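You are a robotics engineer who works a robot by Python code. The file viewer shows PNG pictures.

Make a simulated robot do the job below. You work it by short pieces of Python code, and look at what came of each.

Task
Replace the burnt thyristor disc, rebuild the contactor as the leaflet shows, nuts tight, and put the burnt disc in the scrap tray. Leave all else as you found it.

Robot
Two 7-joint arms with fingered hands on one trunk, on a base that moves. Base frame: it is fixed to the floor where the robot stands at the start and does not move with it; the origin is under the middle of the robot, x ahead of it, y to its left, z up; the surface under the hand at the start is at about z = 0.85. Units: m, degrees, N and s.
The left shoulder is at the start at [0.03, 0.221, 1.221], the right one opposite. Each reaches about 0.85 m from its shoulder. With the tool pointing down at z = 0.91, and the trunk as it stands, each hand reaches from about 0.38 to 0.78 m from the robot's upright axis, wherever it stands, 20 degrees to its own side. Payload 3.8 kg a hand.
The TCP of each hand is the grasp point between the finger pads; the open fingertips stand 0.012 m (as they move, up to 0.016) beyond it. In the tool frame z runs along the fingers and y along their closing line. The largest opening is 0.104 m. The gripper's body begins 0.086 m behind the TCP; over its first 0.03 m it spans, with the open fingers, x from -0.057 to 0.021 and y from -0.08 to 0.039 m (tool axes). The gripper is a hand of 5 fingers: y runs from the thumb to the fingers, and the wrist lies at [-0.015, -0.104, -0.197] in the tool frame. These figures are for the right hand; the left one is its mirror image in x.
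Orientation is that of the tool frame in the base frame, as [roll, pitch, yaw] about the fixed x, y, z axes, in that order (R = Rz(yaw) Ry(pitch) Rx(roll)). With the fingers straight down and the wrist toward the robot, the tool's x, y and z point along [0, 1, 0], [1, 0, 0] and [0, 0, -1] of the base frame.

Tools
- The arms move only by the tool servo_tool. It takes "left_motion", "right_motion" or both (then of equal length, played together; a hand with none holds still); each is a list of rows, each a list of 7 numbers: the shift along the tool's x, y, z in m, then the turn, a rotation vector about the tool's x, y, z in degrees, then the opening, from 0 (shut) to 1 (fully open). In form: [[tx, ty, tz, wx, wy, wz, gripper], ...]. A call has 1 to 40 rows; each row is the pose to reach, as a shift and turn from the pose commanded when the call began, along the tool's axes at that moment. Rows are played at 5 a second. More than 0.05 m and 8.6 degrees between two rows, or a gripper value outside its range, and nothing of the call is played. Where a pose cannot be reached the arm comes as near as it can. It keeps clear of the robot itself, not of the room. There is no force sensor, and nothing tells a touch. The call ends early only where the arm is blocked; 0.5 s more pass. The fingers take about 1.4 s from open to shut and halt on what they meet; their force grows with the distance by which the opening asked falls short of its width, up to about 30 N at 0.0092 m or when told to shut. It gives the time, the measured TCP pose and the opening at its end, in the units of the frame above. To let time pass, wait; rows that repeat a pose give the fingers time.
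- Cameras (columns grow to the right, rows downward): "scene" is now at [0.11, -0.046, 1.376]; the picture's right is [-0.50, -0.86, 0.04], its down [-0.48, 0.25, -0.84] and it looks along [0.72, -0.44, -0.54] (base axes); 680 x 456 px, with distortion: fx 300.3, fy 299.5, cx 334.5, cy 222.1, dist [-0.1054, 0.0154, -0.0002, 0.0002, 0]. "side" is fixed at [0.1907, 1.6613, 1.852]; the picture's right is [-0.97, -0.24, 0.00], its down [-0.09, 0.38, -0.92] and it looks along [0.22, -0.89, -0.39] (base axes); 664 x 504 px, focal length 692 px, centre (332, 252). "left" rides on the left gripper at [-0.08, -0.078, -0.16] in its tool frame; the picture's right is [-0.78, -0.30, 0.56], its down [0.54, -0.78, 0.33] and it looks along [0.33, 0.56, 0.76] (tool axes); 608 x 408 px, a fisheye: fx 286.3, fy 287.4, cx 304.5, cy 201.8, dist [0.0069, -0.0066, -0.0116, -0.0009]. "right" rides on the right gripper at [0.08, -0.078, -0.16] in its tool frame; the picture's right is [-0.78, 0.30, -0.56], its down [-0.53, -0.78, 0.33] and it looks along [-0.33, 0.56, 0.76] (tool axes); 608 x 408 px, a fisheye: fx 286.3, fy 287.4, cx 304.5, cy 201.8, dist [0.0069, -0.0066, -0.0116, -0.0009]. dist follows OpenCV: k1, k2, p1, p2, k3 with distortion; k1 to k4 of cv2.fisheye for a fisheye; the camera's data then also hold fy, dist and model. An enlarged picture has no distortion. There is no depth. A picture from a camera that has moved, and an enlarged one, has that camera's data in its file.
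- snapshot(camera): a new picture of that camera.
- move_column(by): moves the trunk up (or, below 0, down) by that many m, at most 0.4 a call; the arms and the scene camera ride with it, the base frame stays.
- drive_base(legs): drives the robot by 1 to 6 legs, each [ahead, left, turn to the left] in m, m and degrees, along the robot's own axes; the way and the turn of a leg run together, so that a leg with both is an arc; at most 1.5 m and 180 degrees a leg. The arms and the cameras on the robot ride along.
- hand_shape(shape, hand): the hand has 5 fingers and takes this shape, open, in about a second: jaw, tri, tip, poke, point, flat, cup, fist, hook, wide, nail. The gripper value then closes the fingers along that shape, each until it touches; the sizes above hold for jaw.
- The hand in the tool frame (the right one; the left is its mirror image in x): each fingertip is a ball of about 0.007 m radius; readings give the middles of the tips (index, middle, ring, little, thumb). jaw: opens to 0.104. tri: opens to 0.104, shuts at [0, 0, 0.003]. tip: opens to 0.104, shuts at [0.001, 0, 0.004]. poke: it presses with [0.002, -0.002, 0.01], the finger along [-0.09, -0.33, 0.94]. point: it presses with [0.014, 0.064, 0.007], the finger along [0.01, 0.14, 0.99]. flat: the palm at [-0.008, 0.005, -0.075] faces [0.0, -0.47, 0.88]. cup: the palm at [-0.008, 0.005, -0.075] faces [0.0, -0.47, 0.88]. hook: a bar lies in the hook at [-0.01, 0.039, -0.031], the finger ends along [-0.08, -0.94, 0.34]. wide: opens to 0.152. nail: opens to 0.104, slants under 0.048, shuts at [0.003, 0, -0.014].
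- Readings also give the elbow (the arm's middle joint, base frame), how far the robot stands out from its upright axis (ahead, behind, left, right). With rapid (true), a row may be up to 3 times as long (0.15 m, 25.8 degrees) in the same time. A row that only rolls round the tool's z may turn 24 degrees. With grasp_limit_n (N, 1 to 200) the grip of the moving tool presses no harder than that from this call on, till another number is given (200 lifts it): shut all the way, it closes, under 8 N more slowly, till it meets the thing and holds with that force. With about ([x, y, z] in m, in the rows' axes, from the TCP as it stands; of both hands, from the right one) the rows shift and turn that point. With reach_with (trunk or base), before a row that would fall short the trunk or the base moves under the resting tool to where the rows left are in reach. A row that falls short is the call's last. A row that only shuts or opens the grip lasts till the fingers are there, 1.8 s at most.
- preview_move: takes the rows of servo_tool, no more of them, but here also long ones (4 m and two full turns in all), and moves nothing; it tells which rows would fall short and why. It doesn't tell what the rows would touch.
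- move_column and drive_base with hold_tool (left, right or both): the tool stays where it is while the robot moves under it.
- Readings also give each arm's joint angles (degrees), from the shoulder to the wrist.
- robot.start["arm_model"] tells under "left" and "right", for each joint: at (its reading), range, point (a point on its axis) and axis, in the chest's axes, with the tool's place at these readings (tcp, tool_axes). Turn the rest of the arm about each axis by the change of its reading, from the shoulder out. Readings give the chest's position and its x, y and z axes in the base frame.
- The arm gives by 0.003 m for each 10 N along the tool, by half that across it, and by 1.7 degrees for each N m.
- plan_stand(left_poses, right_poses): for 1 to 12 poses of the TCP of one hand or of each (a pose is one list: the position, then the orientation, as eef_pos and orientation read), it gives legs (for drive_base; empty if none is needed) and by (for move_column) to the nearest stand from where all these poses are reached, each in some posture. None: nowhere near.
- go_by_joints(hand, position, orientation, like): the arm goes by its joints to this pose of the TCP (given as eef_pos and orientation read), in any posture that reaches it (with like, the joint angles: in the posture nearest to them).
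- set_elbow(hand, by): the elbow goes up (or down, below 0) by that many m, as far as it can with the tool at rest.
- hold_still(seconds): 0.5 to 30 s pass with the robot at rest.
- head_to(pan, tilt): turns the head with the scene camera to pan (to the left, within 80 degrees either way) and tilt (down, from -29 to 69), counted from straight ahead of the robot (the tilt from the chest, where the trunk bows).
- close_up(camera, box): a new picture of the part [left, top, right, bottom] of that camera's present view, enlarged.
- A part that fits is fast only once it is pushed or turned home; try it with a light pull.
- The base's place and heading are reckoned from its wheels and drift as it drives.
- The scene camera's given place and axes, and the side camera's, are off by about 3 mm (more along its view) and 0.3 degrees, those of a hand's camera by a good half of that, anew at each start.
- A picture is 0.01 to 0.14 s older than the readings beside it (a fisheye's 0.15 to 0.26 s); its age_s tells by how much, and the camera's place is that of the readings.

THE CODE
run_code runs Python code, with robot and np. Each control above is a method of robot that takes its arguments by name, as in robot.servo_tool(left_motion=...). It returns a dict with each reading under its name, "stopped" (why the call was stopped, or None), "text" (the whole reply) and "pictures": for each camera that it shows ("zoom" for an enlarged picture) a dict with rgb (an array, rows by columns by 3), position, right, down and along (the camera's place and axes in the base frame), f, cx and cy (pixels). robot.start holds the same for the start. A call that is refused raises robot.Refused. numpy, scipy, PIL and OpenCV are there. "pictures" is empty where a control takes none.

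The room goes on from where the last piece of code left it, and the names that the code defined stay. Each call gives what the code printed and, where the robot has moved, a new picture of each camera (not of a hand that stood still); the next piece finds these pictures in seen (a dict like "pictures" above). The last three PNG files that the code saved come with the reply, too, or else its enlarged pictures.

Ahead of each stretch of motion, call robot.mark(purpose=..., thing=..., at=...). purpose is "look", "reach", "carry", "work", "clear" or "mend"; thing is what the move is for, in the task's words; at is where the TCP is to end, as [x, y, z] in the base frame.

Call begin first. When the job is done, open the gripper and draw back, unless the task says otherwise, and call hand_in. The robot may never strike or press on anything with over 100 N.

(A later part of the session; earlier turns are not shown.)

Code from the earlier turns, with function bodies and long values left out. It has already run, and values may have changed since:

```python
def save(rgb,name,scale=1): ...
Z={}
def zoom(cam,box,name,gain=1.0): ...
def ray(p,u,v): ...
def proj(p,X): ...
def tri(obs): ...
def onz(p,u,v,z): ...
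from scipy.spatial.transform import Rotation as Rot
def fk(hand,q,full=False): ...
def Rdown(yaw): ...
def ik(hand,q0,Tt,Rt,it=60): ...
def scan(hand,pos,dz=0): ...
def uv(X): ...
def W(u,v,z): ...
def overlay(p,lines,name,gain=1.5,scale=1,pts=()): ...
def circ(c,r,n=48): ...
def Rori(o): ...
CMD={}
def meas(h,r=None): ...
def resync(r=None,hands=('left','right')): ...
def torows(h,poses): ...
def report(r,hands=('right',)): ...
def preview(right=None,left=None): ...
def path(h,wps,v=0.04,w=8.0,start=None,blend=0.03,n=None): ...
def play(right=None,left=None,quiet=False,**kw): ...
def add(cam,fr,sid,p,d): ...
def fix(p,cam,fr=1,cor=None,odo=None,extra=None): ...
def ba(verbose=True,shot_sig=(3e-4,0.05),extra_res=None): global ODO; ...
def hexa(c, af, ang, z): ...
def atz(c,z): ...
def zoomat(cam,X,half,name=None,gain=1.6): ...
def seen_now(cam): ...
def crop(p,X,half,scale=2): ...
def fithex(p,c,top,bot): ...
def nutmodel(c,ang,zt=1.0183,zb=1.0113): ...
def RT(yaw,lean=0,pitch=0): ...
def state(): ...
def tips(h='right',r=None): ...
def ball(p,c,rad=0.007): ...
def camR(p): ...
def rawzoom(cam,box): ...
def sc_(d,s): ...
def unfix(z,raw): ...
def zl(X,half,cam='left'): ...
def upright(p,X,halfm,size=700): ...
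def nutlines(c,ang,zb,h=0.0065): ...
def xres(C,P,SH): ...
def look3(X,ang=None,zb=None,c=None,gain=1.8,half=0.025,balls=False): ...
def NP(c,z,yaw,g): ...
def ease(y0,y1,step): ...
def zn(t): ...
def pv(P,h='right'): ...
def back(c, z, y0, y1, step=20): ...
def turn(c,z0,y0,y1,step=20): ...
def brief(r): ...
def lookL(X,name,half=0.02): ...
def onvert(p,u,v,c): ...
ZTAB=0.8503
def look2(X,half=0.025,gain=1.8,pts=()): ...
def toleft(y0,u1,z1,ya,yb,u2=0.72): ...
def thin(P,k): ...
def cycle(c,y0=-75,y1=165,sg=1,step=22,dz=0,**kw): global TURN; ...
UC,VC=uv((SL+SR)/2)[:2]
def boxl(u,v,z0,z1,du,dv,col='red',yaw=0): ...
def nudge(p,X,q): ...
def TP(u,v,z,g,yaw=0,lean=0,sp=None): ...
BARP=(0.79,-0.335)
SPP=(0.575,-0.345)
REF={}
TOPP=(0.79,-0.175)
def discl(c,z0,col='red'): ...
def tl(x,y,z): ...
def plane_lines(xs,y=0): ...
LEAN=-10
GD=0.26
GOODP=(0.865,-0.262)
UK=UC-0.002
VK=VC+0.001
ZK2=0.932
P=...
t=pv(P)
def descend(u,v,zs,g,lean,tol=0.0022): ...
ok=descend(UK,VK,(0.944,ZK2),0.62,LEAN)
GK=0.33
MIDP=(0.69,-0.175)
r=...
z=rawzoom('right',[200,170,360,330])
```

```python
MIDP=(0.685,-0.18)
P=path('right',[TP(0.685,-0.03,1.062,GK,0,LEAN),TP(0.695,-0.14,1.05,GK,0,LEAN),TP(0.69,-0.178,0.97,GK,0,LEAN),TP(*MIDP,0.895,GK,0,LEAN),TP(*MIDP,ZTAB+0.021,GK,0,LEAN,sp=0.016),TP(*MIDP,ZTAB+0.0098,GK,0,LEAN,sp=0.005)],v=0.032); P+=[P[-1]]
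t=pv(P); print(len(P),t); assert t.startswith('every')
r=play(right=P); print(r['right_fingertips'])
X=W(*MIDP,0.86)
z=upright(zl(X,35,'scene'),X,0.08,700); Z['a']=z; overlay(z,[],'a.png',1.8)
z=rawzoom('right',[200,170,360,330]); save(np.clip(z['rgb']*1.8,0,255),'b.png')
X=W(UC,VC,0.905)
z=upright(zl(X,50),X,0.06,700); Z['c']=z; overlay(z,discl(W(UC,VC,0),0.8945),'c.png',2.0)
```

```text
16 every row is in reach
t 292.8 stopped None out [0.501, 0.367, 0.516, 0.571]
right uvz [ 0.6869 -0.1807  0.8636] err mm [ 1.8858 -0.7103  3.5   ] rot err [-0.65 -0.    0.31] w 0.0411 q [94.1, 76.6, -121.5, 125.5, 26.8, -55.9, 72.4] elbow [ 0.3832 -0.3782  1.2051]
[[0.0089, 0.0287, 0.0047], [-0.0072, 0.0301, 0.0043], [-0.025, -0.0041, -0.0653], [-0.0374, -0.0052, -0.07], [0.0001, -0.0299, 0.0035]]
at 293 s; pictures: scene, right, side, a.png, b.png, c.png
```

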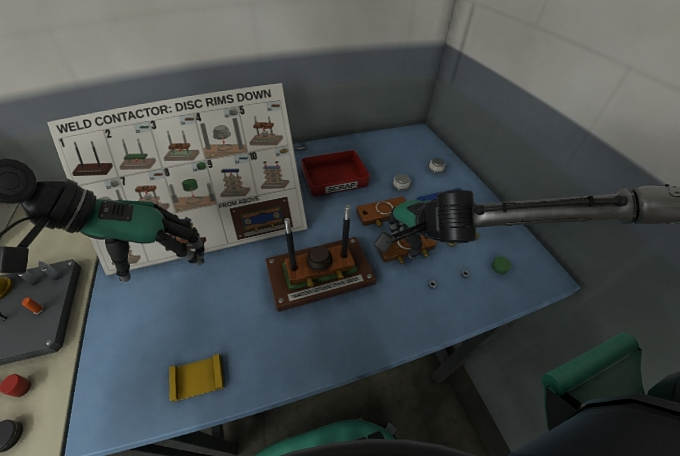

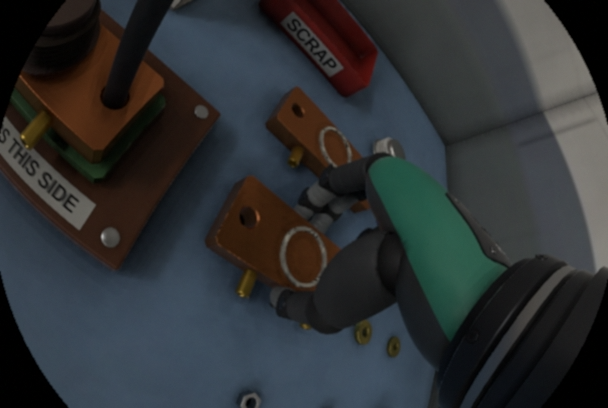

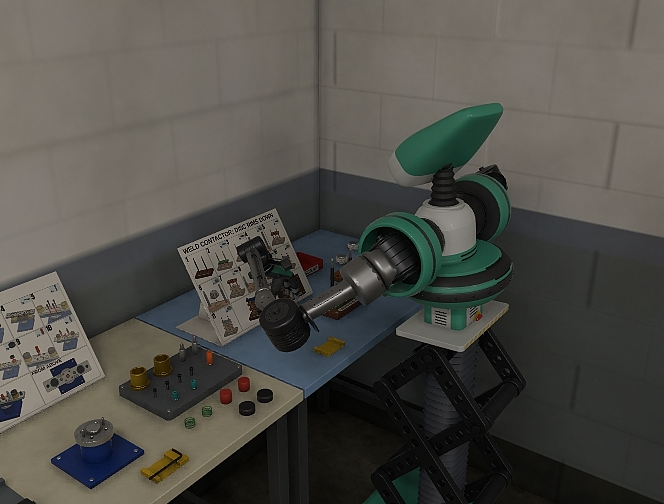

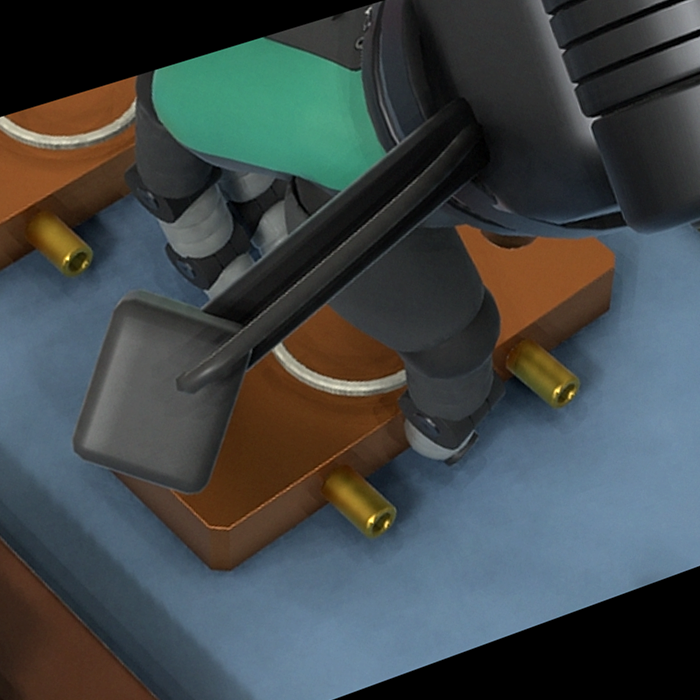

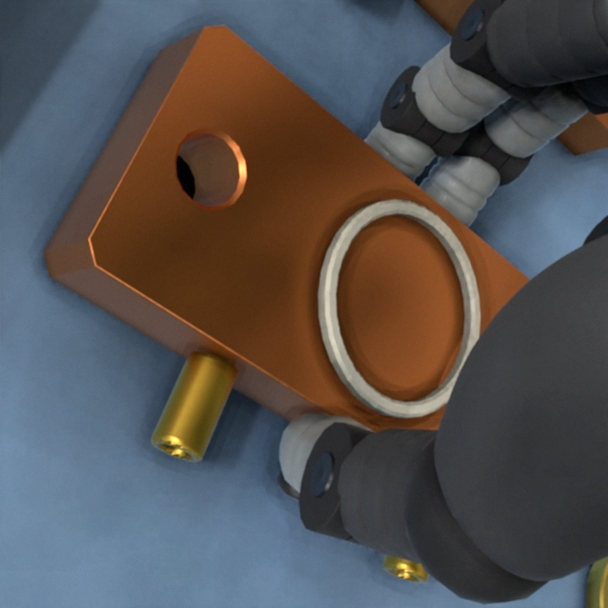

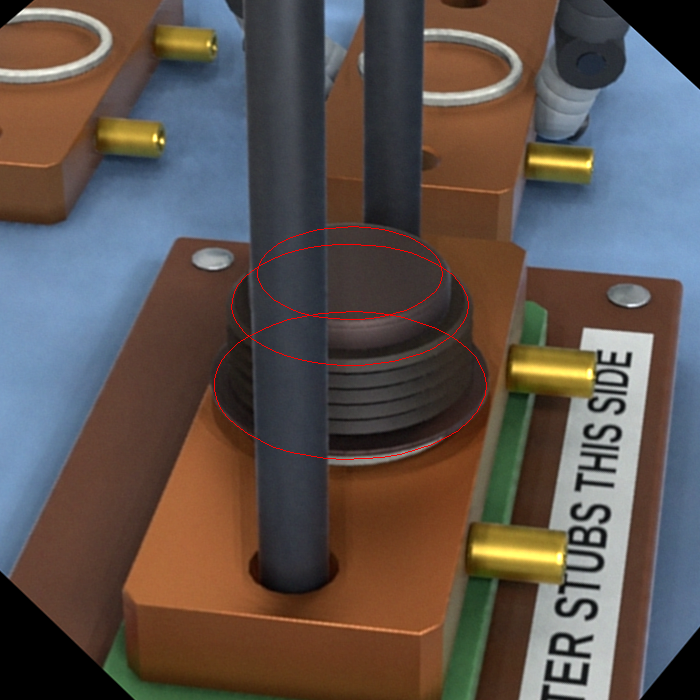

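```python
X=W(0.93,-0.22,0.865)
z=zoomat('scene',W(0.95,-0.10,0.865),42); Z['a']=z; overlay(z,[],'a.png',2.2,1.4)
ND=W(0.917,-0.385,0.863)
z=zoomat('scene',ND,15); Z['b']=z; overlay(z,discl(ND,ZTAB),'b.png',1.7,pts=[ND])
z=upright(zl(ND,14),ND,0.05,700); Z['c']=z; overlay(z,discl(ND,ZTAB),'c.png',1.7,pts=[ND])
```

```text
at 293 s; pictures: a.png, b.png, c.png
```

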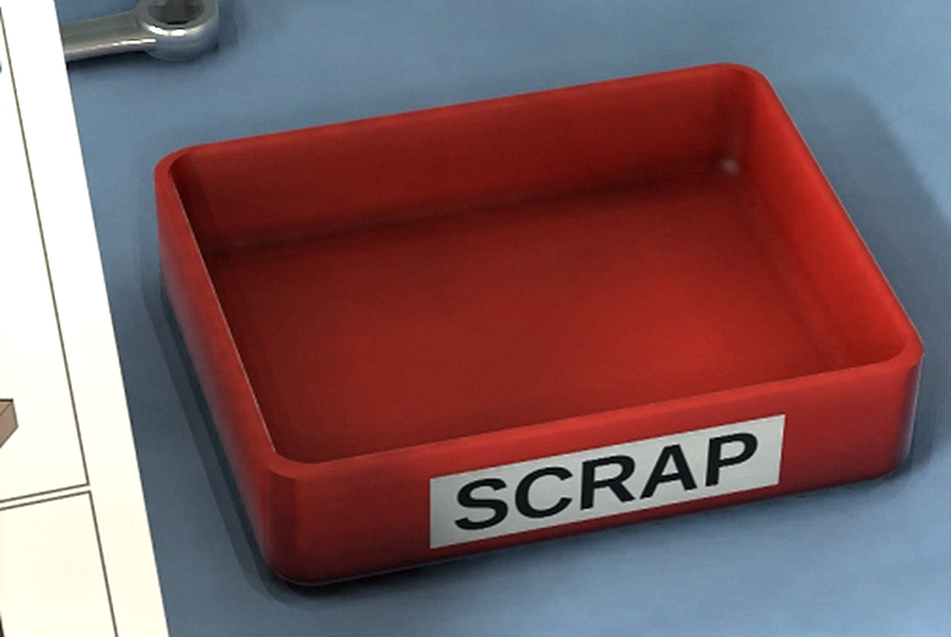

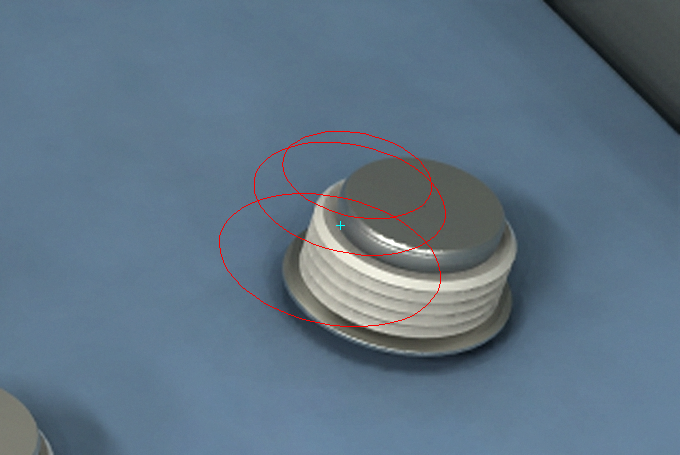

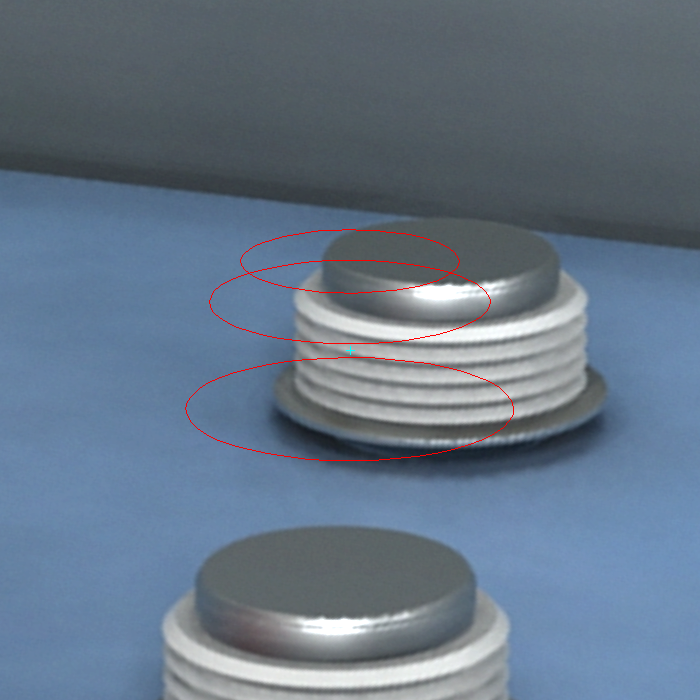

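```python
NDp=onz(Z['b'],424,203,ZTAB+0.026); print('new',uv(NDp),uv(tri([(Z['b'],424,203),(Z['c'],441,251)])[0]))
b1=onz(Z['a'],275/1.4,587/1.4,ZTAB); print(uv(b1),uv(onz(Z['a'],908/1.4,472/1.4,ZTAB)))
h=onvert(Z['a'],272/1.4,475/1.4,b1)[0]; print('rim',h)
for q in [(272,475),(926,355),(752,60),(152,158)]: print(uv(onz(Z['a'],q[0]/1.4,q[1]/1.4,h)))
UD=UC-0.0012; VD=VC+0.001; ZD1=0.9147
robot.mark(purpose='reach',thing='burnt thyristor disc',at=list(W(UD,VD,ZD1)))
P=[TP(*MIDP,ZTAB+0.0115,0.52,0,LEAN),TP(*MIDP,ZTAB+0.0125,0.62,0,LEAN)]
P+=path('right',[TP(*MIDP,ZTAB+0.04,0.62,0,LEAN,sp=0.02),TP(0.715,-0.172,0.96,0.6,0,LEAN),TP(0.72,-0.10,1.055,0.58,0,LEAN),TP(UD+0.003,VD-0.008,1.058,0.56,0,LEAN),TP(UD,VD,1.02,0.56,0,LEAN),TP(UD,VD,0.94,0.56,0,LEAN,sp=0.022)],v=0.04,start=P[-1])
t=pv(P); print(len(P),t); assert t.startswith('every')
r=play(right=P)
ok=descend(UD,VD,(0.927,ZD1),0.56,LEAN); print(ok)
look3(W(UC,VC,0.965),half=0.08)
```

```text
new [ 0.904  -0.3933  0.8763] [ 0.9063 -0.3948  0.8755]
[ 0.8945 -0.0352  0.8503] [ 0.8891 -0.1824  0.8503]
rim 0.8824511582845794
[ 0.8944 -0.0357  0.8825]
[ 0.8908 -0.1837  0.8825]
[ 1.0066 -0.1871  0.8825]
[ 1.0098 -0.0388  0.8825]
17 every row is in reach
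t 297.4 stopped None out [0.501, 0.367, 0.516, 0.461]
right uvz [0.6764 0.0101 0.9401] err mm [ 1.7066 -0.4547  0.1   ] rot err [-0.08 -0.1   0.11] w 0.0597 q [101.8, 42.5, -114.0, 129.3, 44.6, -81.6, 92.2] elbow [ 0.5234 -0.2765  1.244 ]
0.927 [ 0.6 -1.  -0.3] [ 0.  -0.1  0.1]
0.9147 [ 1.1 -0.5 -0.2] [ 0.  -0.1  0.1]
True
at 299 s; pictures: scene, right, side, a.png, b.png, c.png
```

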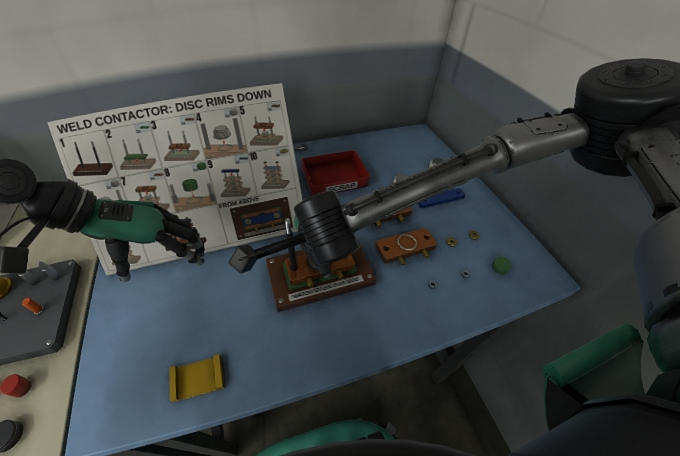

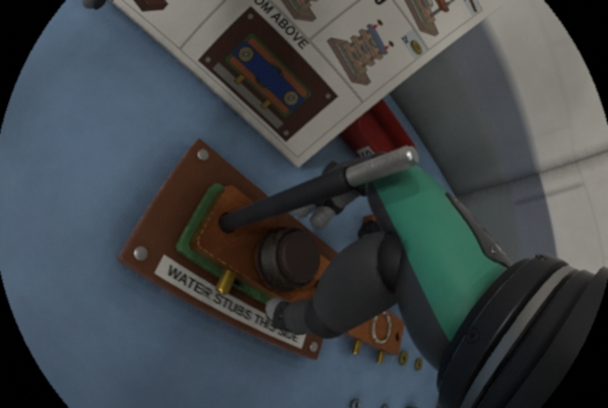

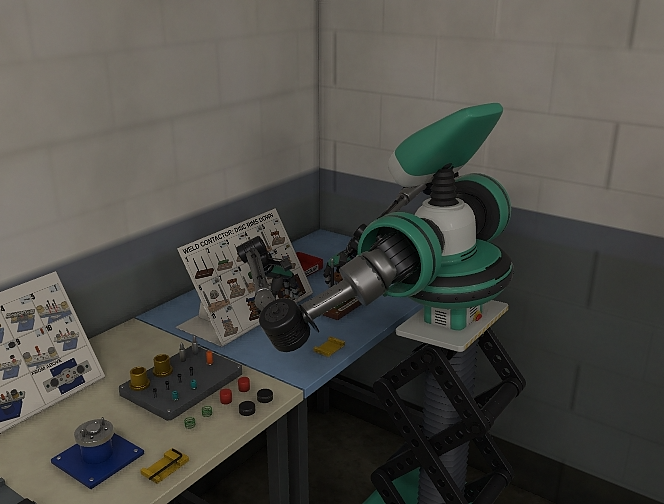

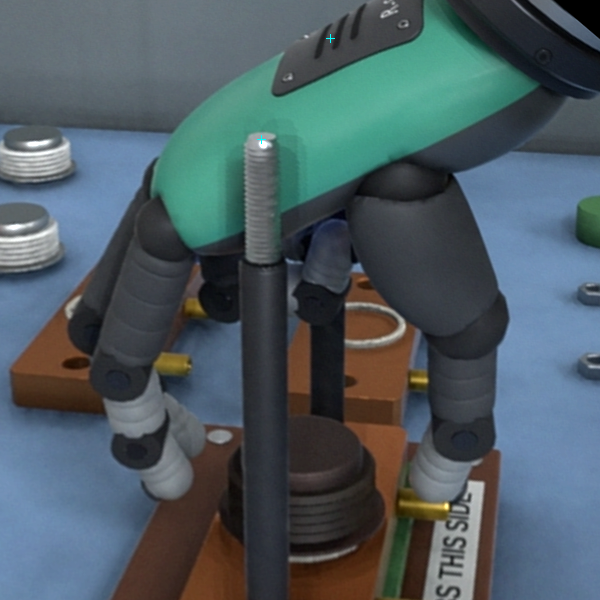

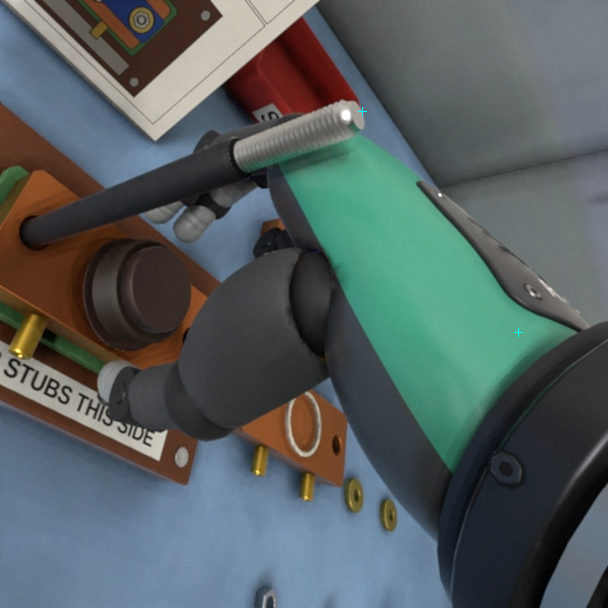

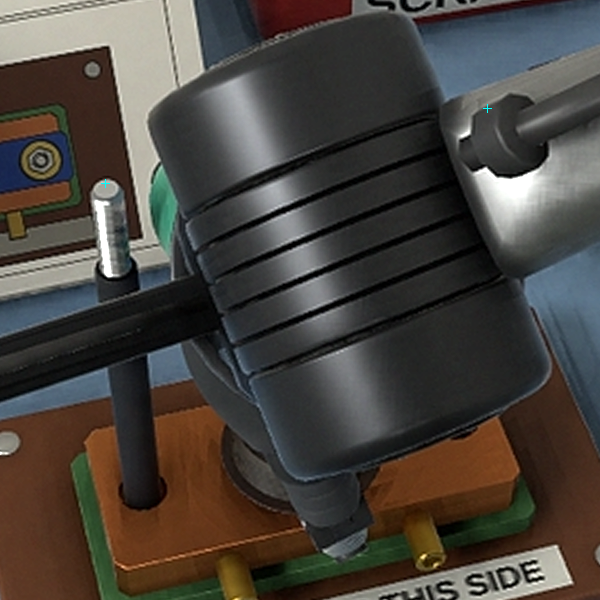

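```python
TRP=(0.945,-0.115); ZD1=0.9142
robot.mark(purpose='carry',thing='burnt thyristor disc',at=list(W(*TRP,0.874)))
r=play(right=[TP(UD,VD,ZD1,0.46,0,LEAN),TP(UD,VD,ZD1,GD,0,LEAN),TP(UD,VD,ZD1,GD,0,LEAN)],grasp_limit_n=22); print(r['right_fingertips'])
REF['burnt_seat']=rawzoom('right',[240,195,360,315]); save(np.clip(REF['burnt_seat']['rgb']*2.2,0,255),'d.png')
assert 0.030<r['right_gripper_width']<0.043
P=path('right',[TP(UD,VD,ZD1+0.012,GD,0,LEAN,sp=0.007),TP(UD,VD,0.99,GD,0,LEAN,sp=0.018),TP(UD+0.008,VD,1.045,GD,0,LEAN,sp=0.028),TP(0.73,-0.035,1.055,GD,8,LEAN),TP(0.84,-0.095,1.01,GD,22,LEAN),TP(0.935,-0.113,0.945,GD,35,LEAN),TP(*TRP,0.91,GD,35,LEAN,sp=0.025),TP(*TRP,0.883,GD,35,LEAN,sp=0.014),TP(*TRP,0.8725,GD,35,LEAN,sp=0.005)],v=0.035); P+=[P[-1]]
t=pv(P); print(len(P),t); assert t.startswith('every')
r=play(right=P); print(r['right_fingertips'])
X=W(*TRP,0.865)
z=zoomat('scene',X,45,'a',2.2)
z=rawzoom('right',[200,160,400,350]); save(np.clip(z['rgb']*2.2,0,255),'b.png')
```

```text
t 300.9 stopped None out [0.501, 0.367, 0.516, 0.46]
right uvz [0.6762 0.0102 0.9145] err mm [ 1.4442 -0.3492  0.3   ] rot err [-0.06 -0.1   0.21] w 0.0338 q [98.6, 41.7, -115.8, 127.7, 40.4, -80.4, 93.8] elbow [ 0.5273 -0.2773  1.2291]
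[[0.0094, 0.0246, 0.0041], [-0.0089, 0.0254, 0.0039], [-0.0254, -0.0073, -0.0624], [-0.0363, -0.0074, -0.0677], [0.0003, -0.0244, 0.0032]]
24 every row is in reach
t 305.9 stopped None out [0.744, 0.367, 0.516, 0.424]
right uvz [ 0.9457 -0.1156  0.874 ] err mm [ 0.685  -0.6064  1.5   ] rot err [-0.08  0.1   0.11] w 0.0336 q [84.4, 33.3, -101.3, 53.0, 96.2, -33.7, -20.3] elbow [ 0.5449 -0.2375  1.1734]
[[0.0094, 0.0246, 0.0041], [-0.0089, 0.0254, 0.0039], [-0.0252, -0.0049, -0.0644], [-0.0369, -0.0058, -0.0699], [0.0003, -0.0244, 0.0032]]
at 306 s; pictures: scene, right, side, d.png, a.png, b.png
```

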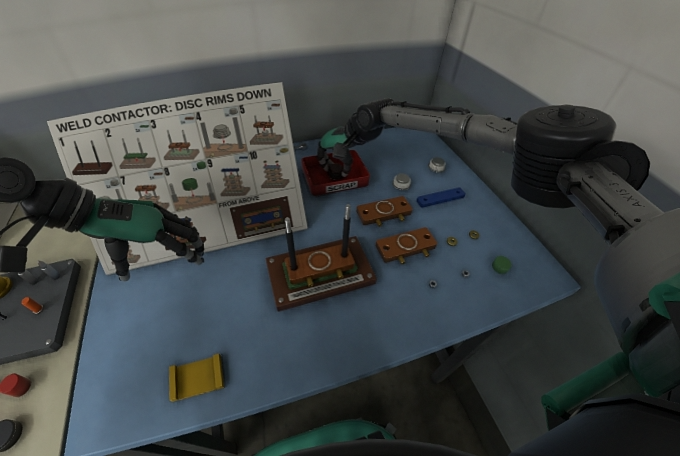

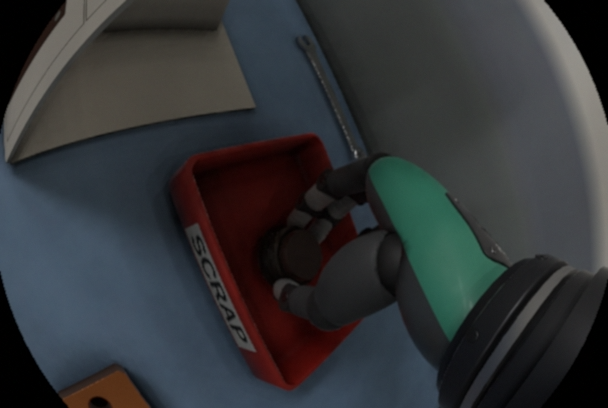

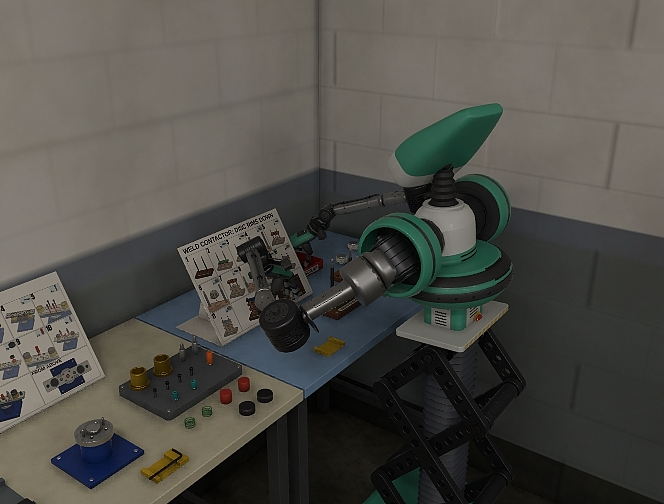

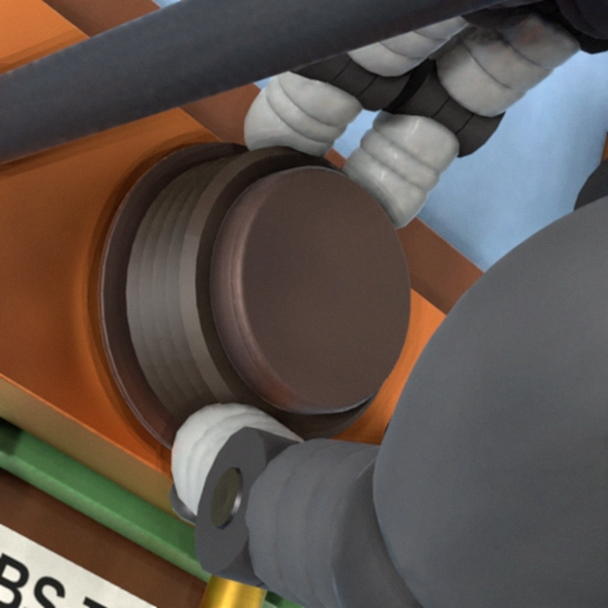

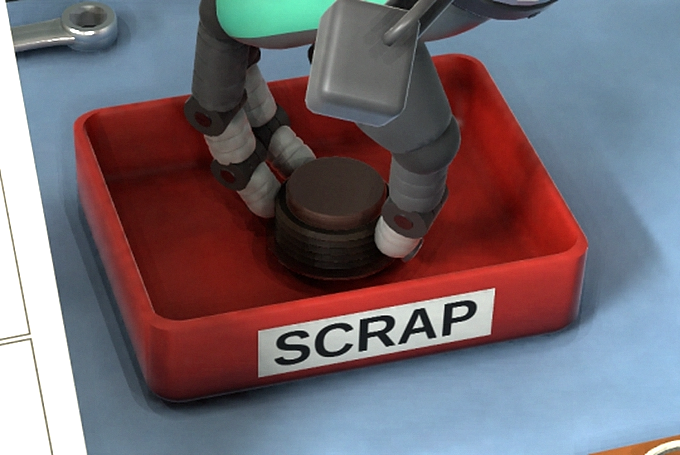

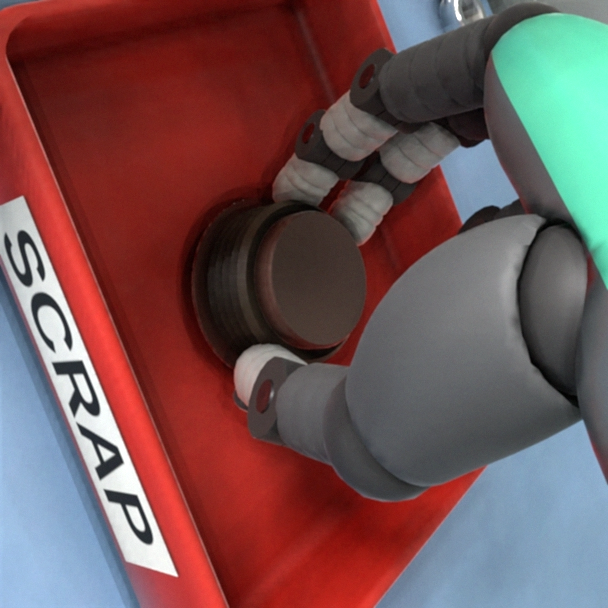

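```python
NP_=(0.9035,-0.3935); ZN=ZTAB+0.0185
robot.mark(purpose='reach',thing='new thyristor disc',at=list(W(*NP_,ZN)))
P=[TP(*TRP,0.8725,0.47,35,LEAN)]
P+=path('right',[TP(*TRP,0.912,0.48,35,LEAN,sp=0.02),TP(0.925,-0.17,0.935,0.52,25,LEAN),TP(0.903,-0.36,0.935,0.58,0,LEAN),TP(*NP_,0.91,0.58,0,LEAN,sp=0.025),TP(*NP_,ZN,0.57,0,LEAN,sp=0.015)],v=0.04,start=P[-1]); P+=[P[-1]]*2
t=pv(P); print(len(P),t); assert t.startswith('every')
r=play(right=P); print(r['right_fingertips'])
X=W(*NP_,0.865)
z=upright(zl(X,20),X,0.06,600); Z['a']=z; overlay(z,[],'a.png',1.8)
z=rawzoom('right',[240,195,360,315]); save(np.clip(z['rgb']*1.8,0,255),'b.png'); REF['new_open']=z
```

```text
17 every row is in reach
t 310.6 stopped None out [0.714, 0.367, 0.515, 0.561]
right uvz [ 0.9047 -0.3946  0.8697] err mm [ 1.2199 -1.1201  0.9   ] rot err [-0.1   0.2   0.01] w 0.0589 q [81.3, 49.0, -101.0, 41.8, 94.9, -32.2, -8.4] elbow [ 0.4978 -0.2988  1.1714]
[[0.0096, 0.0372, 0.0039], [-0.0089, 0.0375, 0.0036], [-0.025, -0.0073, -0.0556], [-0.0377, -0.0077, -0.062], [0.0003, -0.0378, 0.003]]
at 311 s; pictures: scene, right, side, a.png, b.png
```

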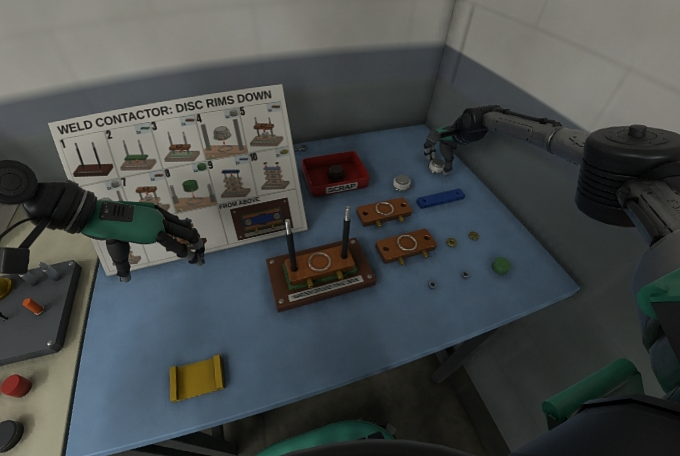

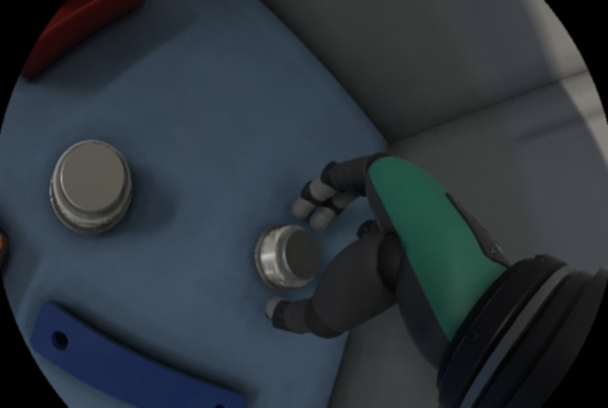

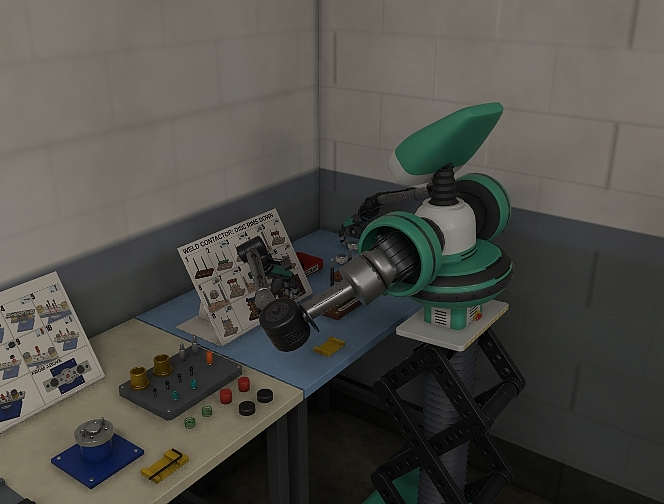

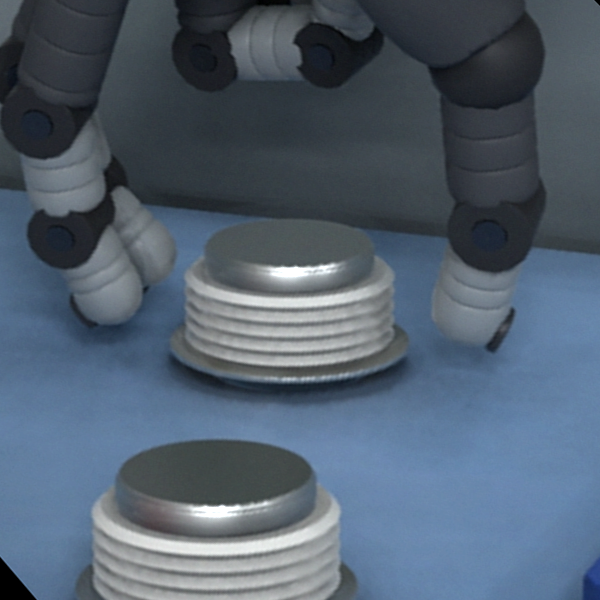

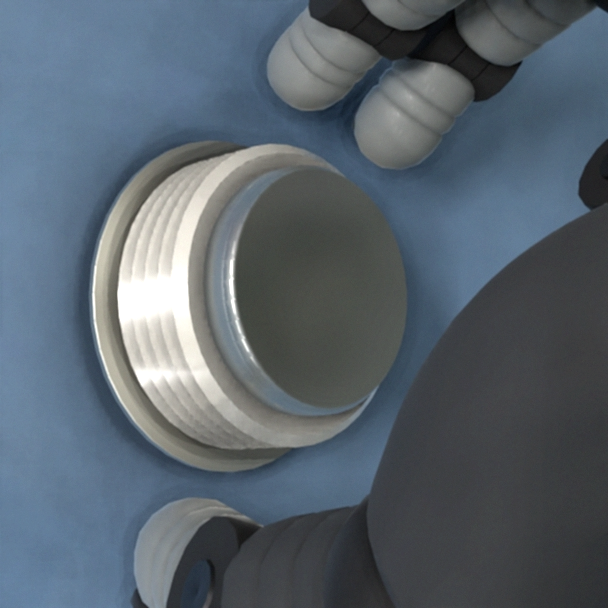

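```python
print(NP_,ZN,LEAN,GD,GK, MIDP,TOPP,GOODP,BARP,SPP)
for c in ['scene','side','right']:
    p=robot.snapshot(camera=c)['pictures'][c]; save(p['rgb'],c+'.png')
```

```text
(0.9035, -0.3935) 0.8687999999999999 -10 0.26 0.33 (0.685, -0.18) (0.79, -0.175) (0.865, -0.262) (0.79, -0.335) (0.575, -0.345)
at 311 s; pictures: scene.png, side.png, right.png
```

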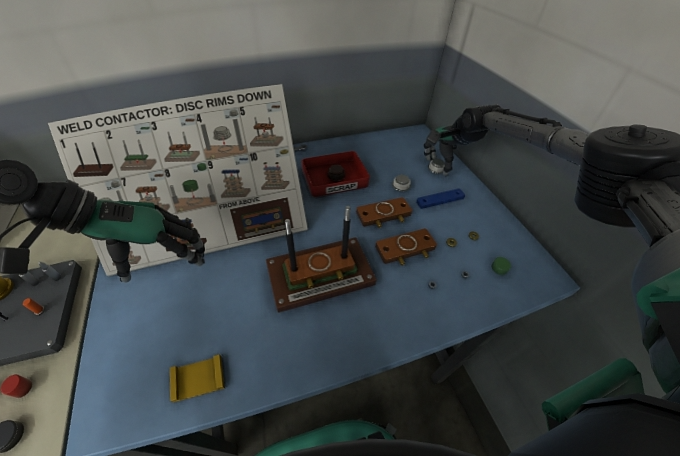

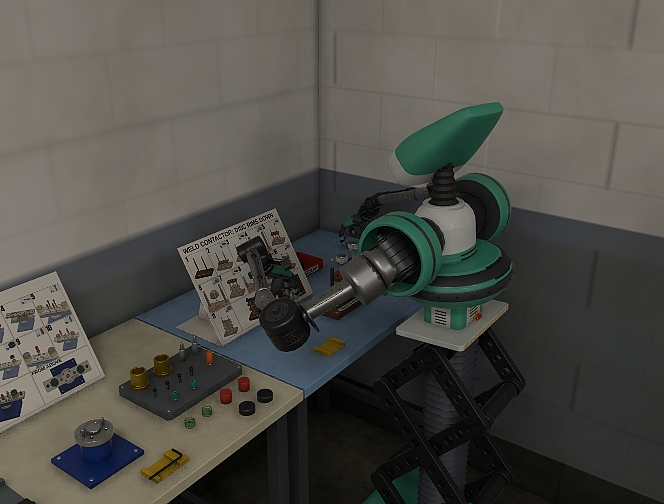

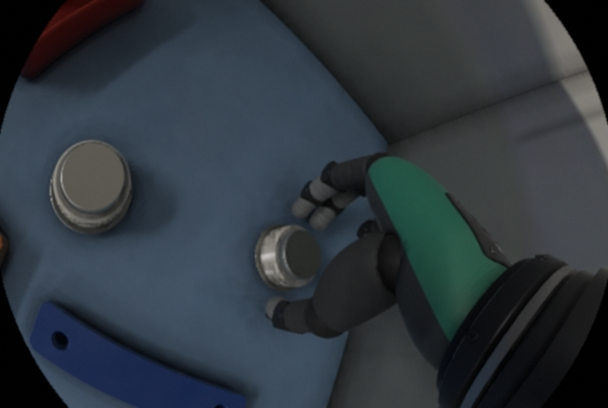

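```python
z=rawzoom('scene',[45,80,315,280]); save(np.clip(z['rgb']*1.6,0,255),'a.png',1.5)
z=rawzoom('scene',[380,140,470,205]); save(np.clip(z['rgb']*1.6,0,255),'b.png')
z=rawzoom('right',[240,195,360,315]); save(np.clip(z['rgb']*1.6,0,255),'c.png')
```

```text
at 311 s; pictures: a.png, b.png, c.png
```

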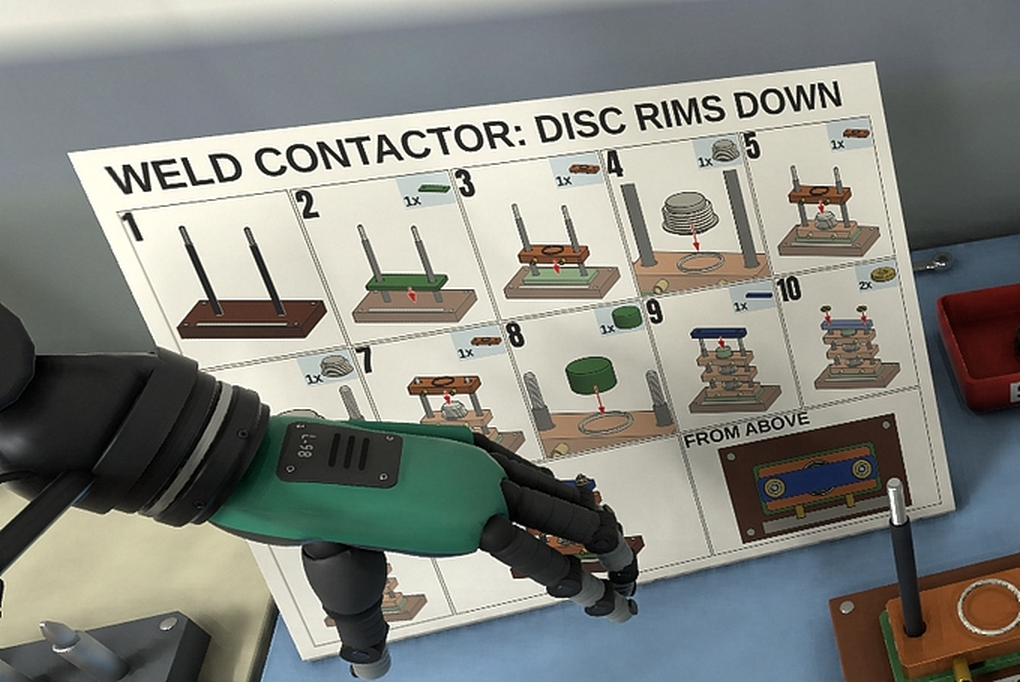

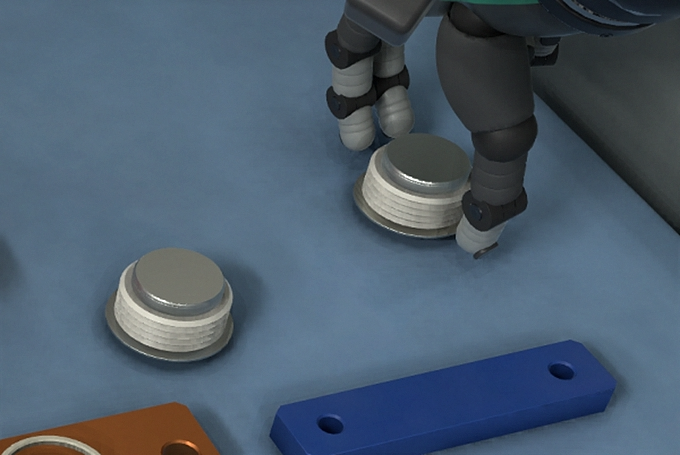

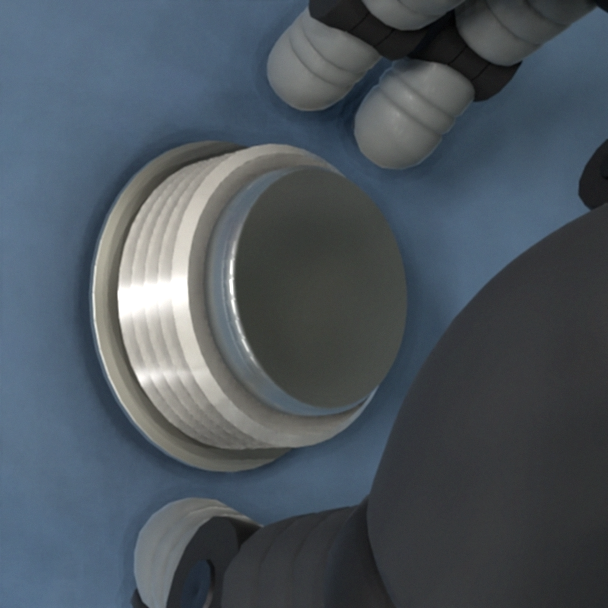

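```python
robot.mark(purpose='carry',thing='new thyristor disc',at=[float(x) for x in W(UC-0.0012,VC+0.001,0.9142)])
r=play(right=[TP(*NP_,ZN,0.46,0,LEAN),TP(*NP_,ZN,GD,0,LEAN),TP(*NP_,ZN,GD,0,LEAN)],grasp_limit_n=22)
print(r['right_fingertips'])
z=rawzoom('right',[240,195,360,315]); save(np.clip(z['rgb']*1.6,0,255),'a.png')
save(np.clip(REF['burnt_seat']['rgb']*1.6,0,255) if isinstance(REF['burnt_seat'],dict) else np.clip(REF['burnt_seat']*1.6,0,255),'b.png')
z=rawzoom('scene',[400,135,470,185]); save(np.clip(z['rgb']*1.6,0,255),'c.png')
wps=[TP(*NP_,0.90,GD,0,LEAN,0.02),TP(0.86,-0.34,0.95,GD,0,LEAN),TP(0.75,-0.17,0.99,GD,0,LEAN),TP(0.72,-0.09,1.055,GD,0,LEAN),TP(UC+0.005,VC-0.01,1.055,GD,0,LEAN),TP(UC-0.0012,VC+0.001,1.04,GD,0,LEAN,0.02)]
print(pv(path('right',wps)))
```

```text
t 312.5 stopped None out [0.706, 0.367, 0.516, 0.56]
right uvz [ 0.9049 -0.3944  0.8698] err mm [ 1.3646 -0.9497  1.    ] rot err [0.   0.2  0.01] w 0.0333 q [81.3, 48.9, -101.0, 41.8, 94.9, -32.2, -8.4] elbow [ 0.4978 -0.2988  1.1714]
[[0.0089, 0.0257, 0.0036], [-0.0099, 0.0242, 0.0027], [-0.0242, -0.0064, -0.061], [-0.0361, -0.0072, -0.0679], [0.0002, -0.0243, 0.003]]
every row is in reach
at 313 s; pictures: scene, right, side, a.png, b.png, c.png
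```

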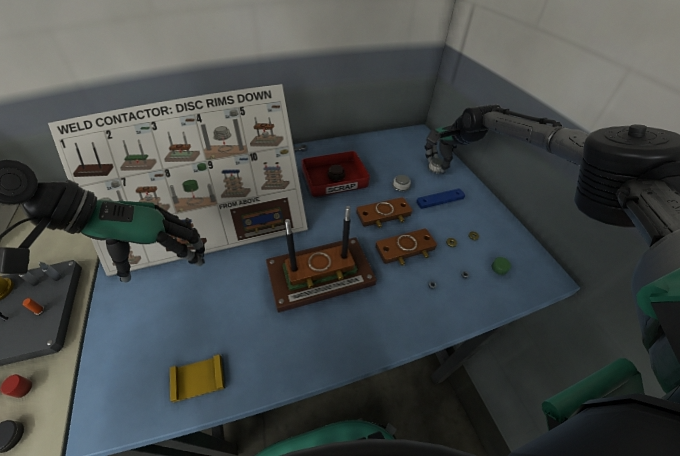

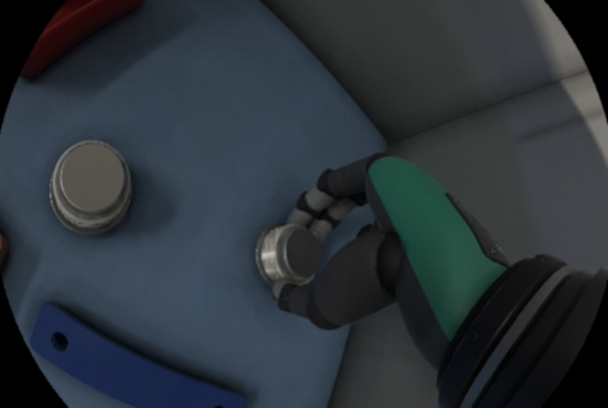

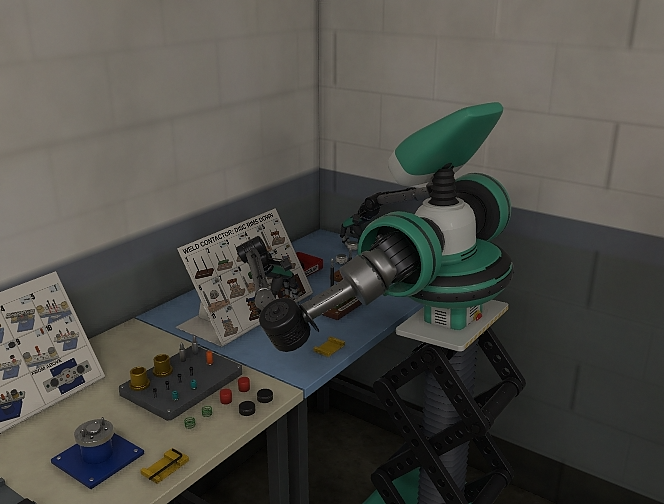

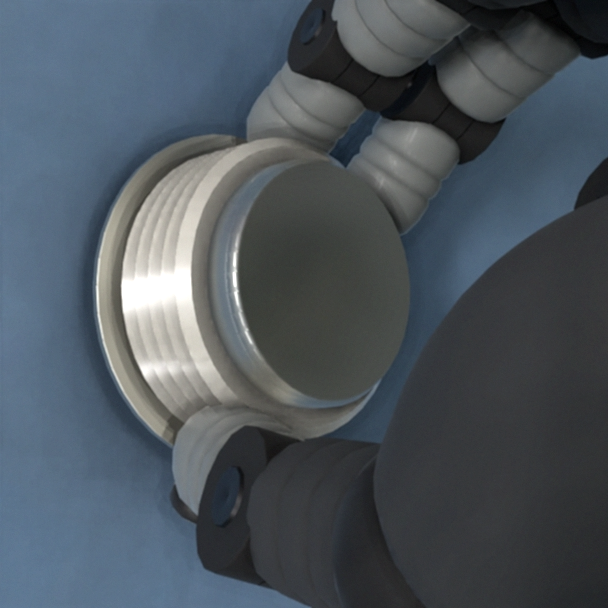

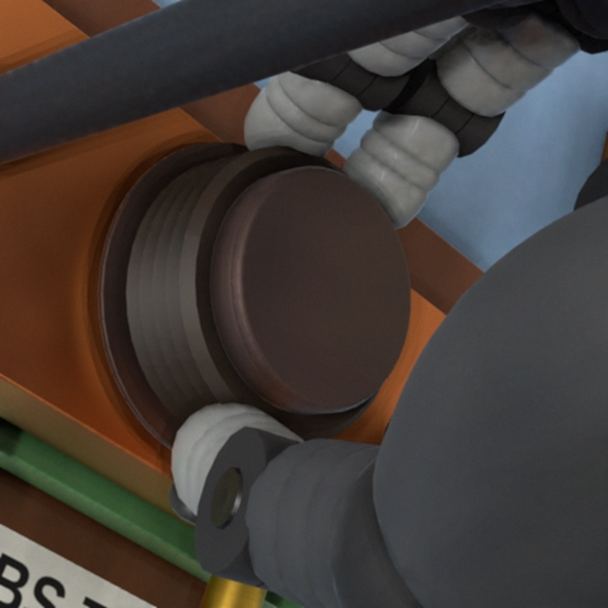

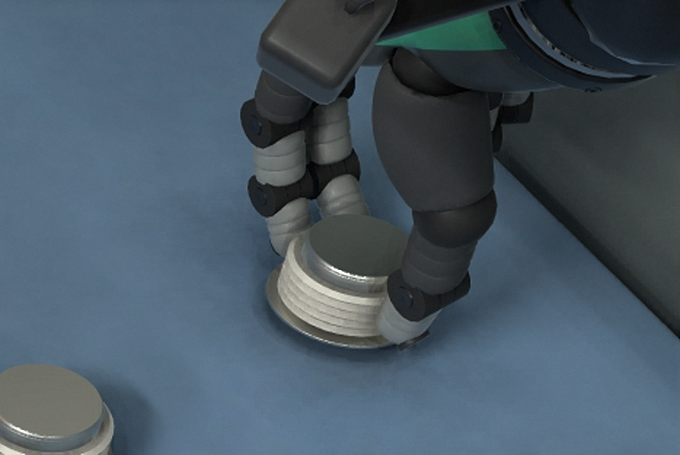

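```python
REF['new_held']=rawzoom('right',[240,195,360,315])
u0,v0=UC-0.0014,VC+0.001
wps=[TP(*NP_,0.90,GD,0,LEAN,0.02),TP(0.86,-0.34,0.95,GD,0,LEAN),TP(0.75,-0.17,1.01,GD,0,LEAN),TP(0.71,-0.09,1.055,GD,0,LEAN),TP(UC+0.005,VC-0.012,1.057,GD,0,LEAN,0.03),TP(u0,v0,1.04,GD,0,LEAN,0.02),TP(u0,v0,0.95,GD,0,LEAN,0.025),TP(u0,v0,0.923,GD,0,LEAN,0.014)]
P=path('right',wps); P+=[P[-1]]; print(len(P),pv(P))
r=play(right=P)
z=rawzoom('right',[240,195,360,315]); save(np.clip(z['rgb']*1.6,0,255),'b.png')
X=W(UC,VC,0.905)
z=upright(zl(X,60),X,0.045,700); Z['a']=z; overlay(z,discl(X,0.8945+0.0088),'a.png',1.8)
z=upright(zl(X,45,'scene'),X,0.045,700); Z['c']=z; overlay(z,discl(X,0.8945+0.0088),'c.png',1.8)
```

```text
24 every row is in reach
t 317.5 stopped None out [0.502, 0.367, 0.516, 0.462]
right uvz [0.676  0.0089 0.9225] err mm [ 1.4317 -1.6356 -0.5   ] rot err [-0.12  0.   -0.09] w 0.0333 q [99.1, 42.3, -114.6, 128.5, 41.4, -81.0, 92.8] elbow [ 0.5248 -0.2783  1.2297]
at 318 s; pictures: scene, right, side, b.png, a.png, c.png
```

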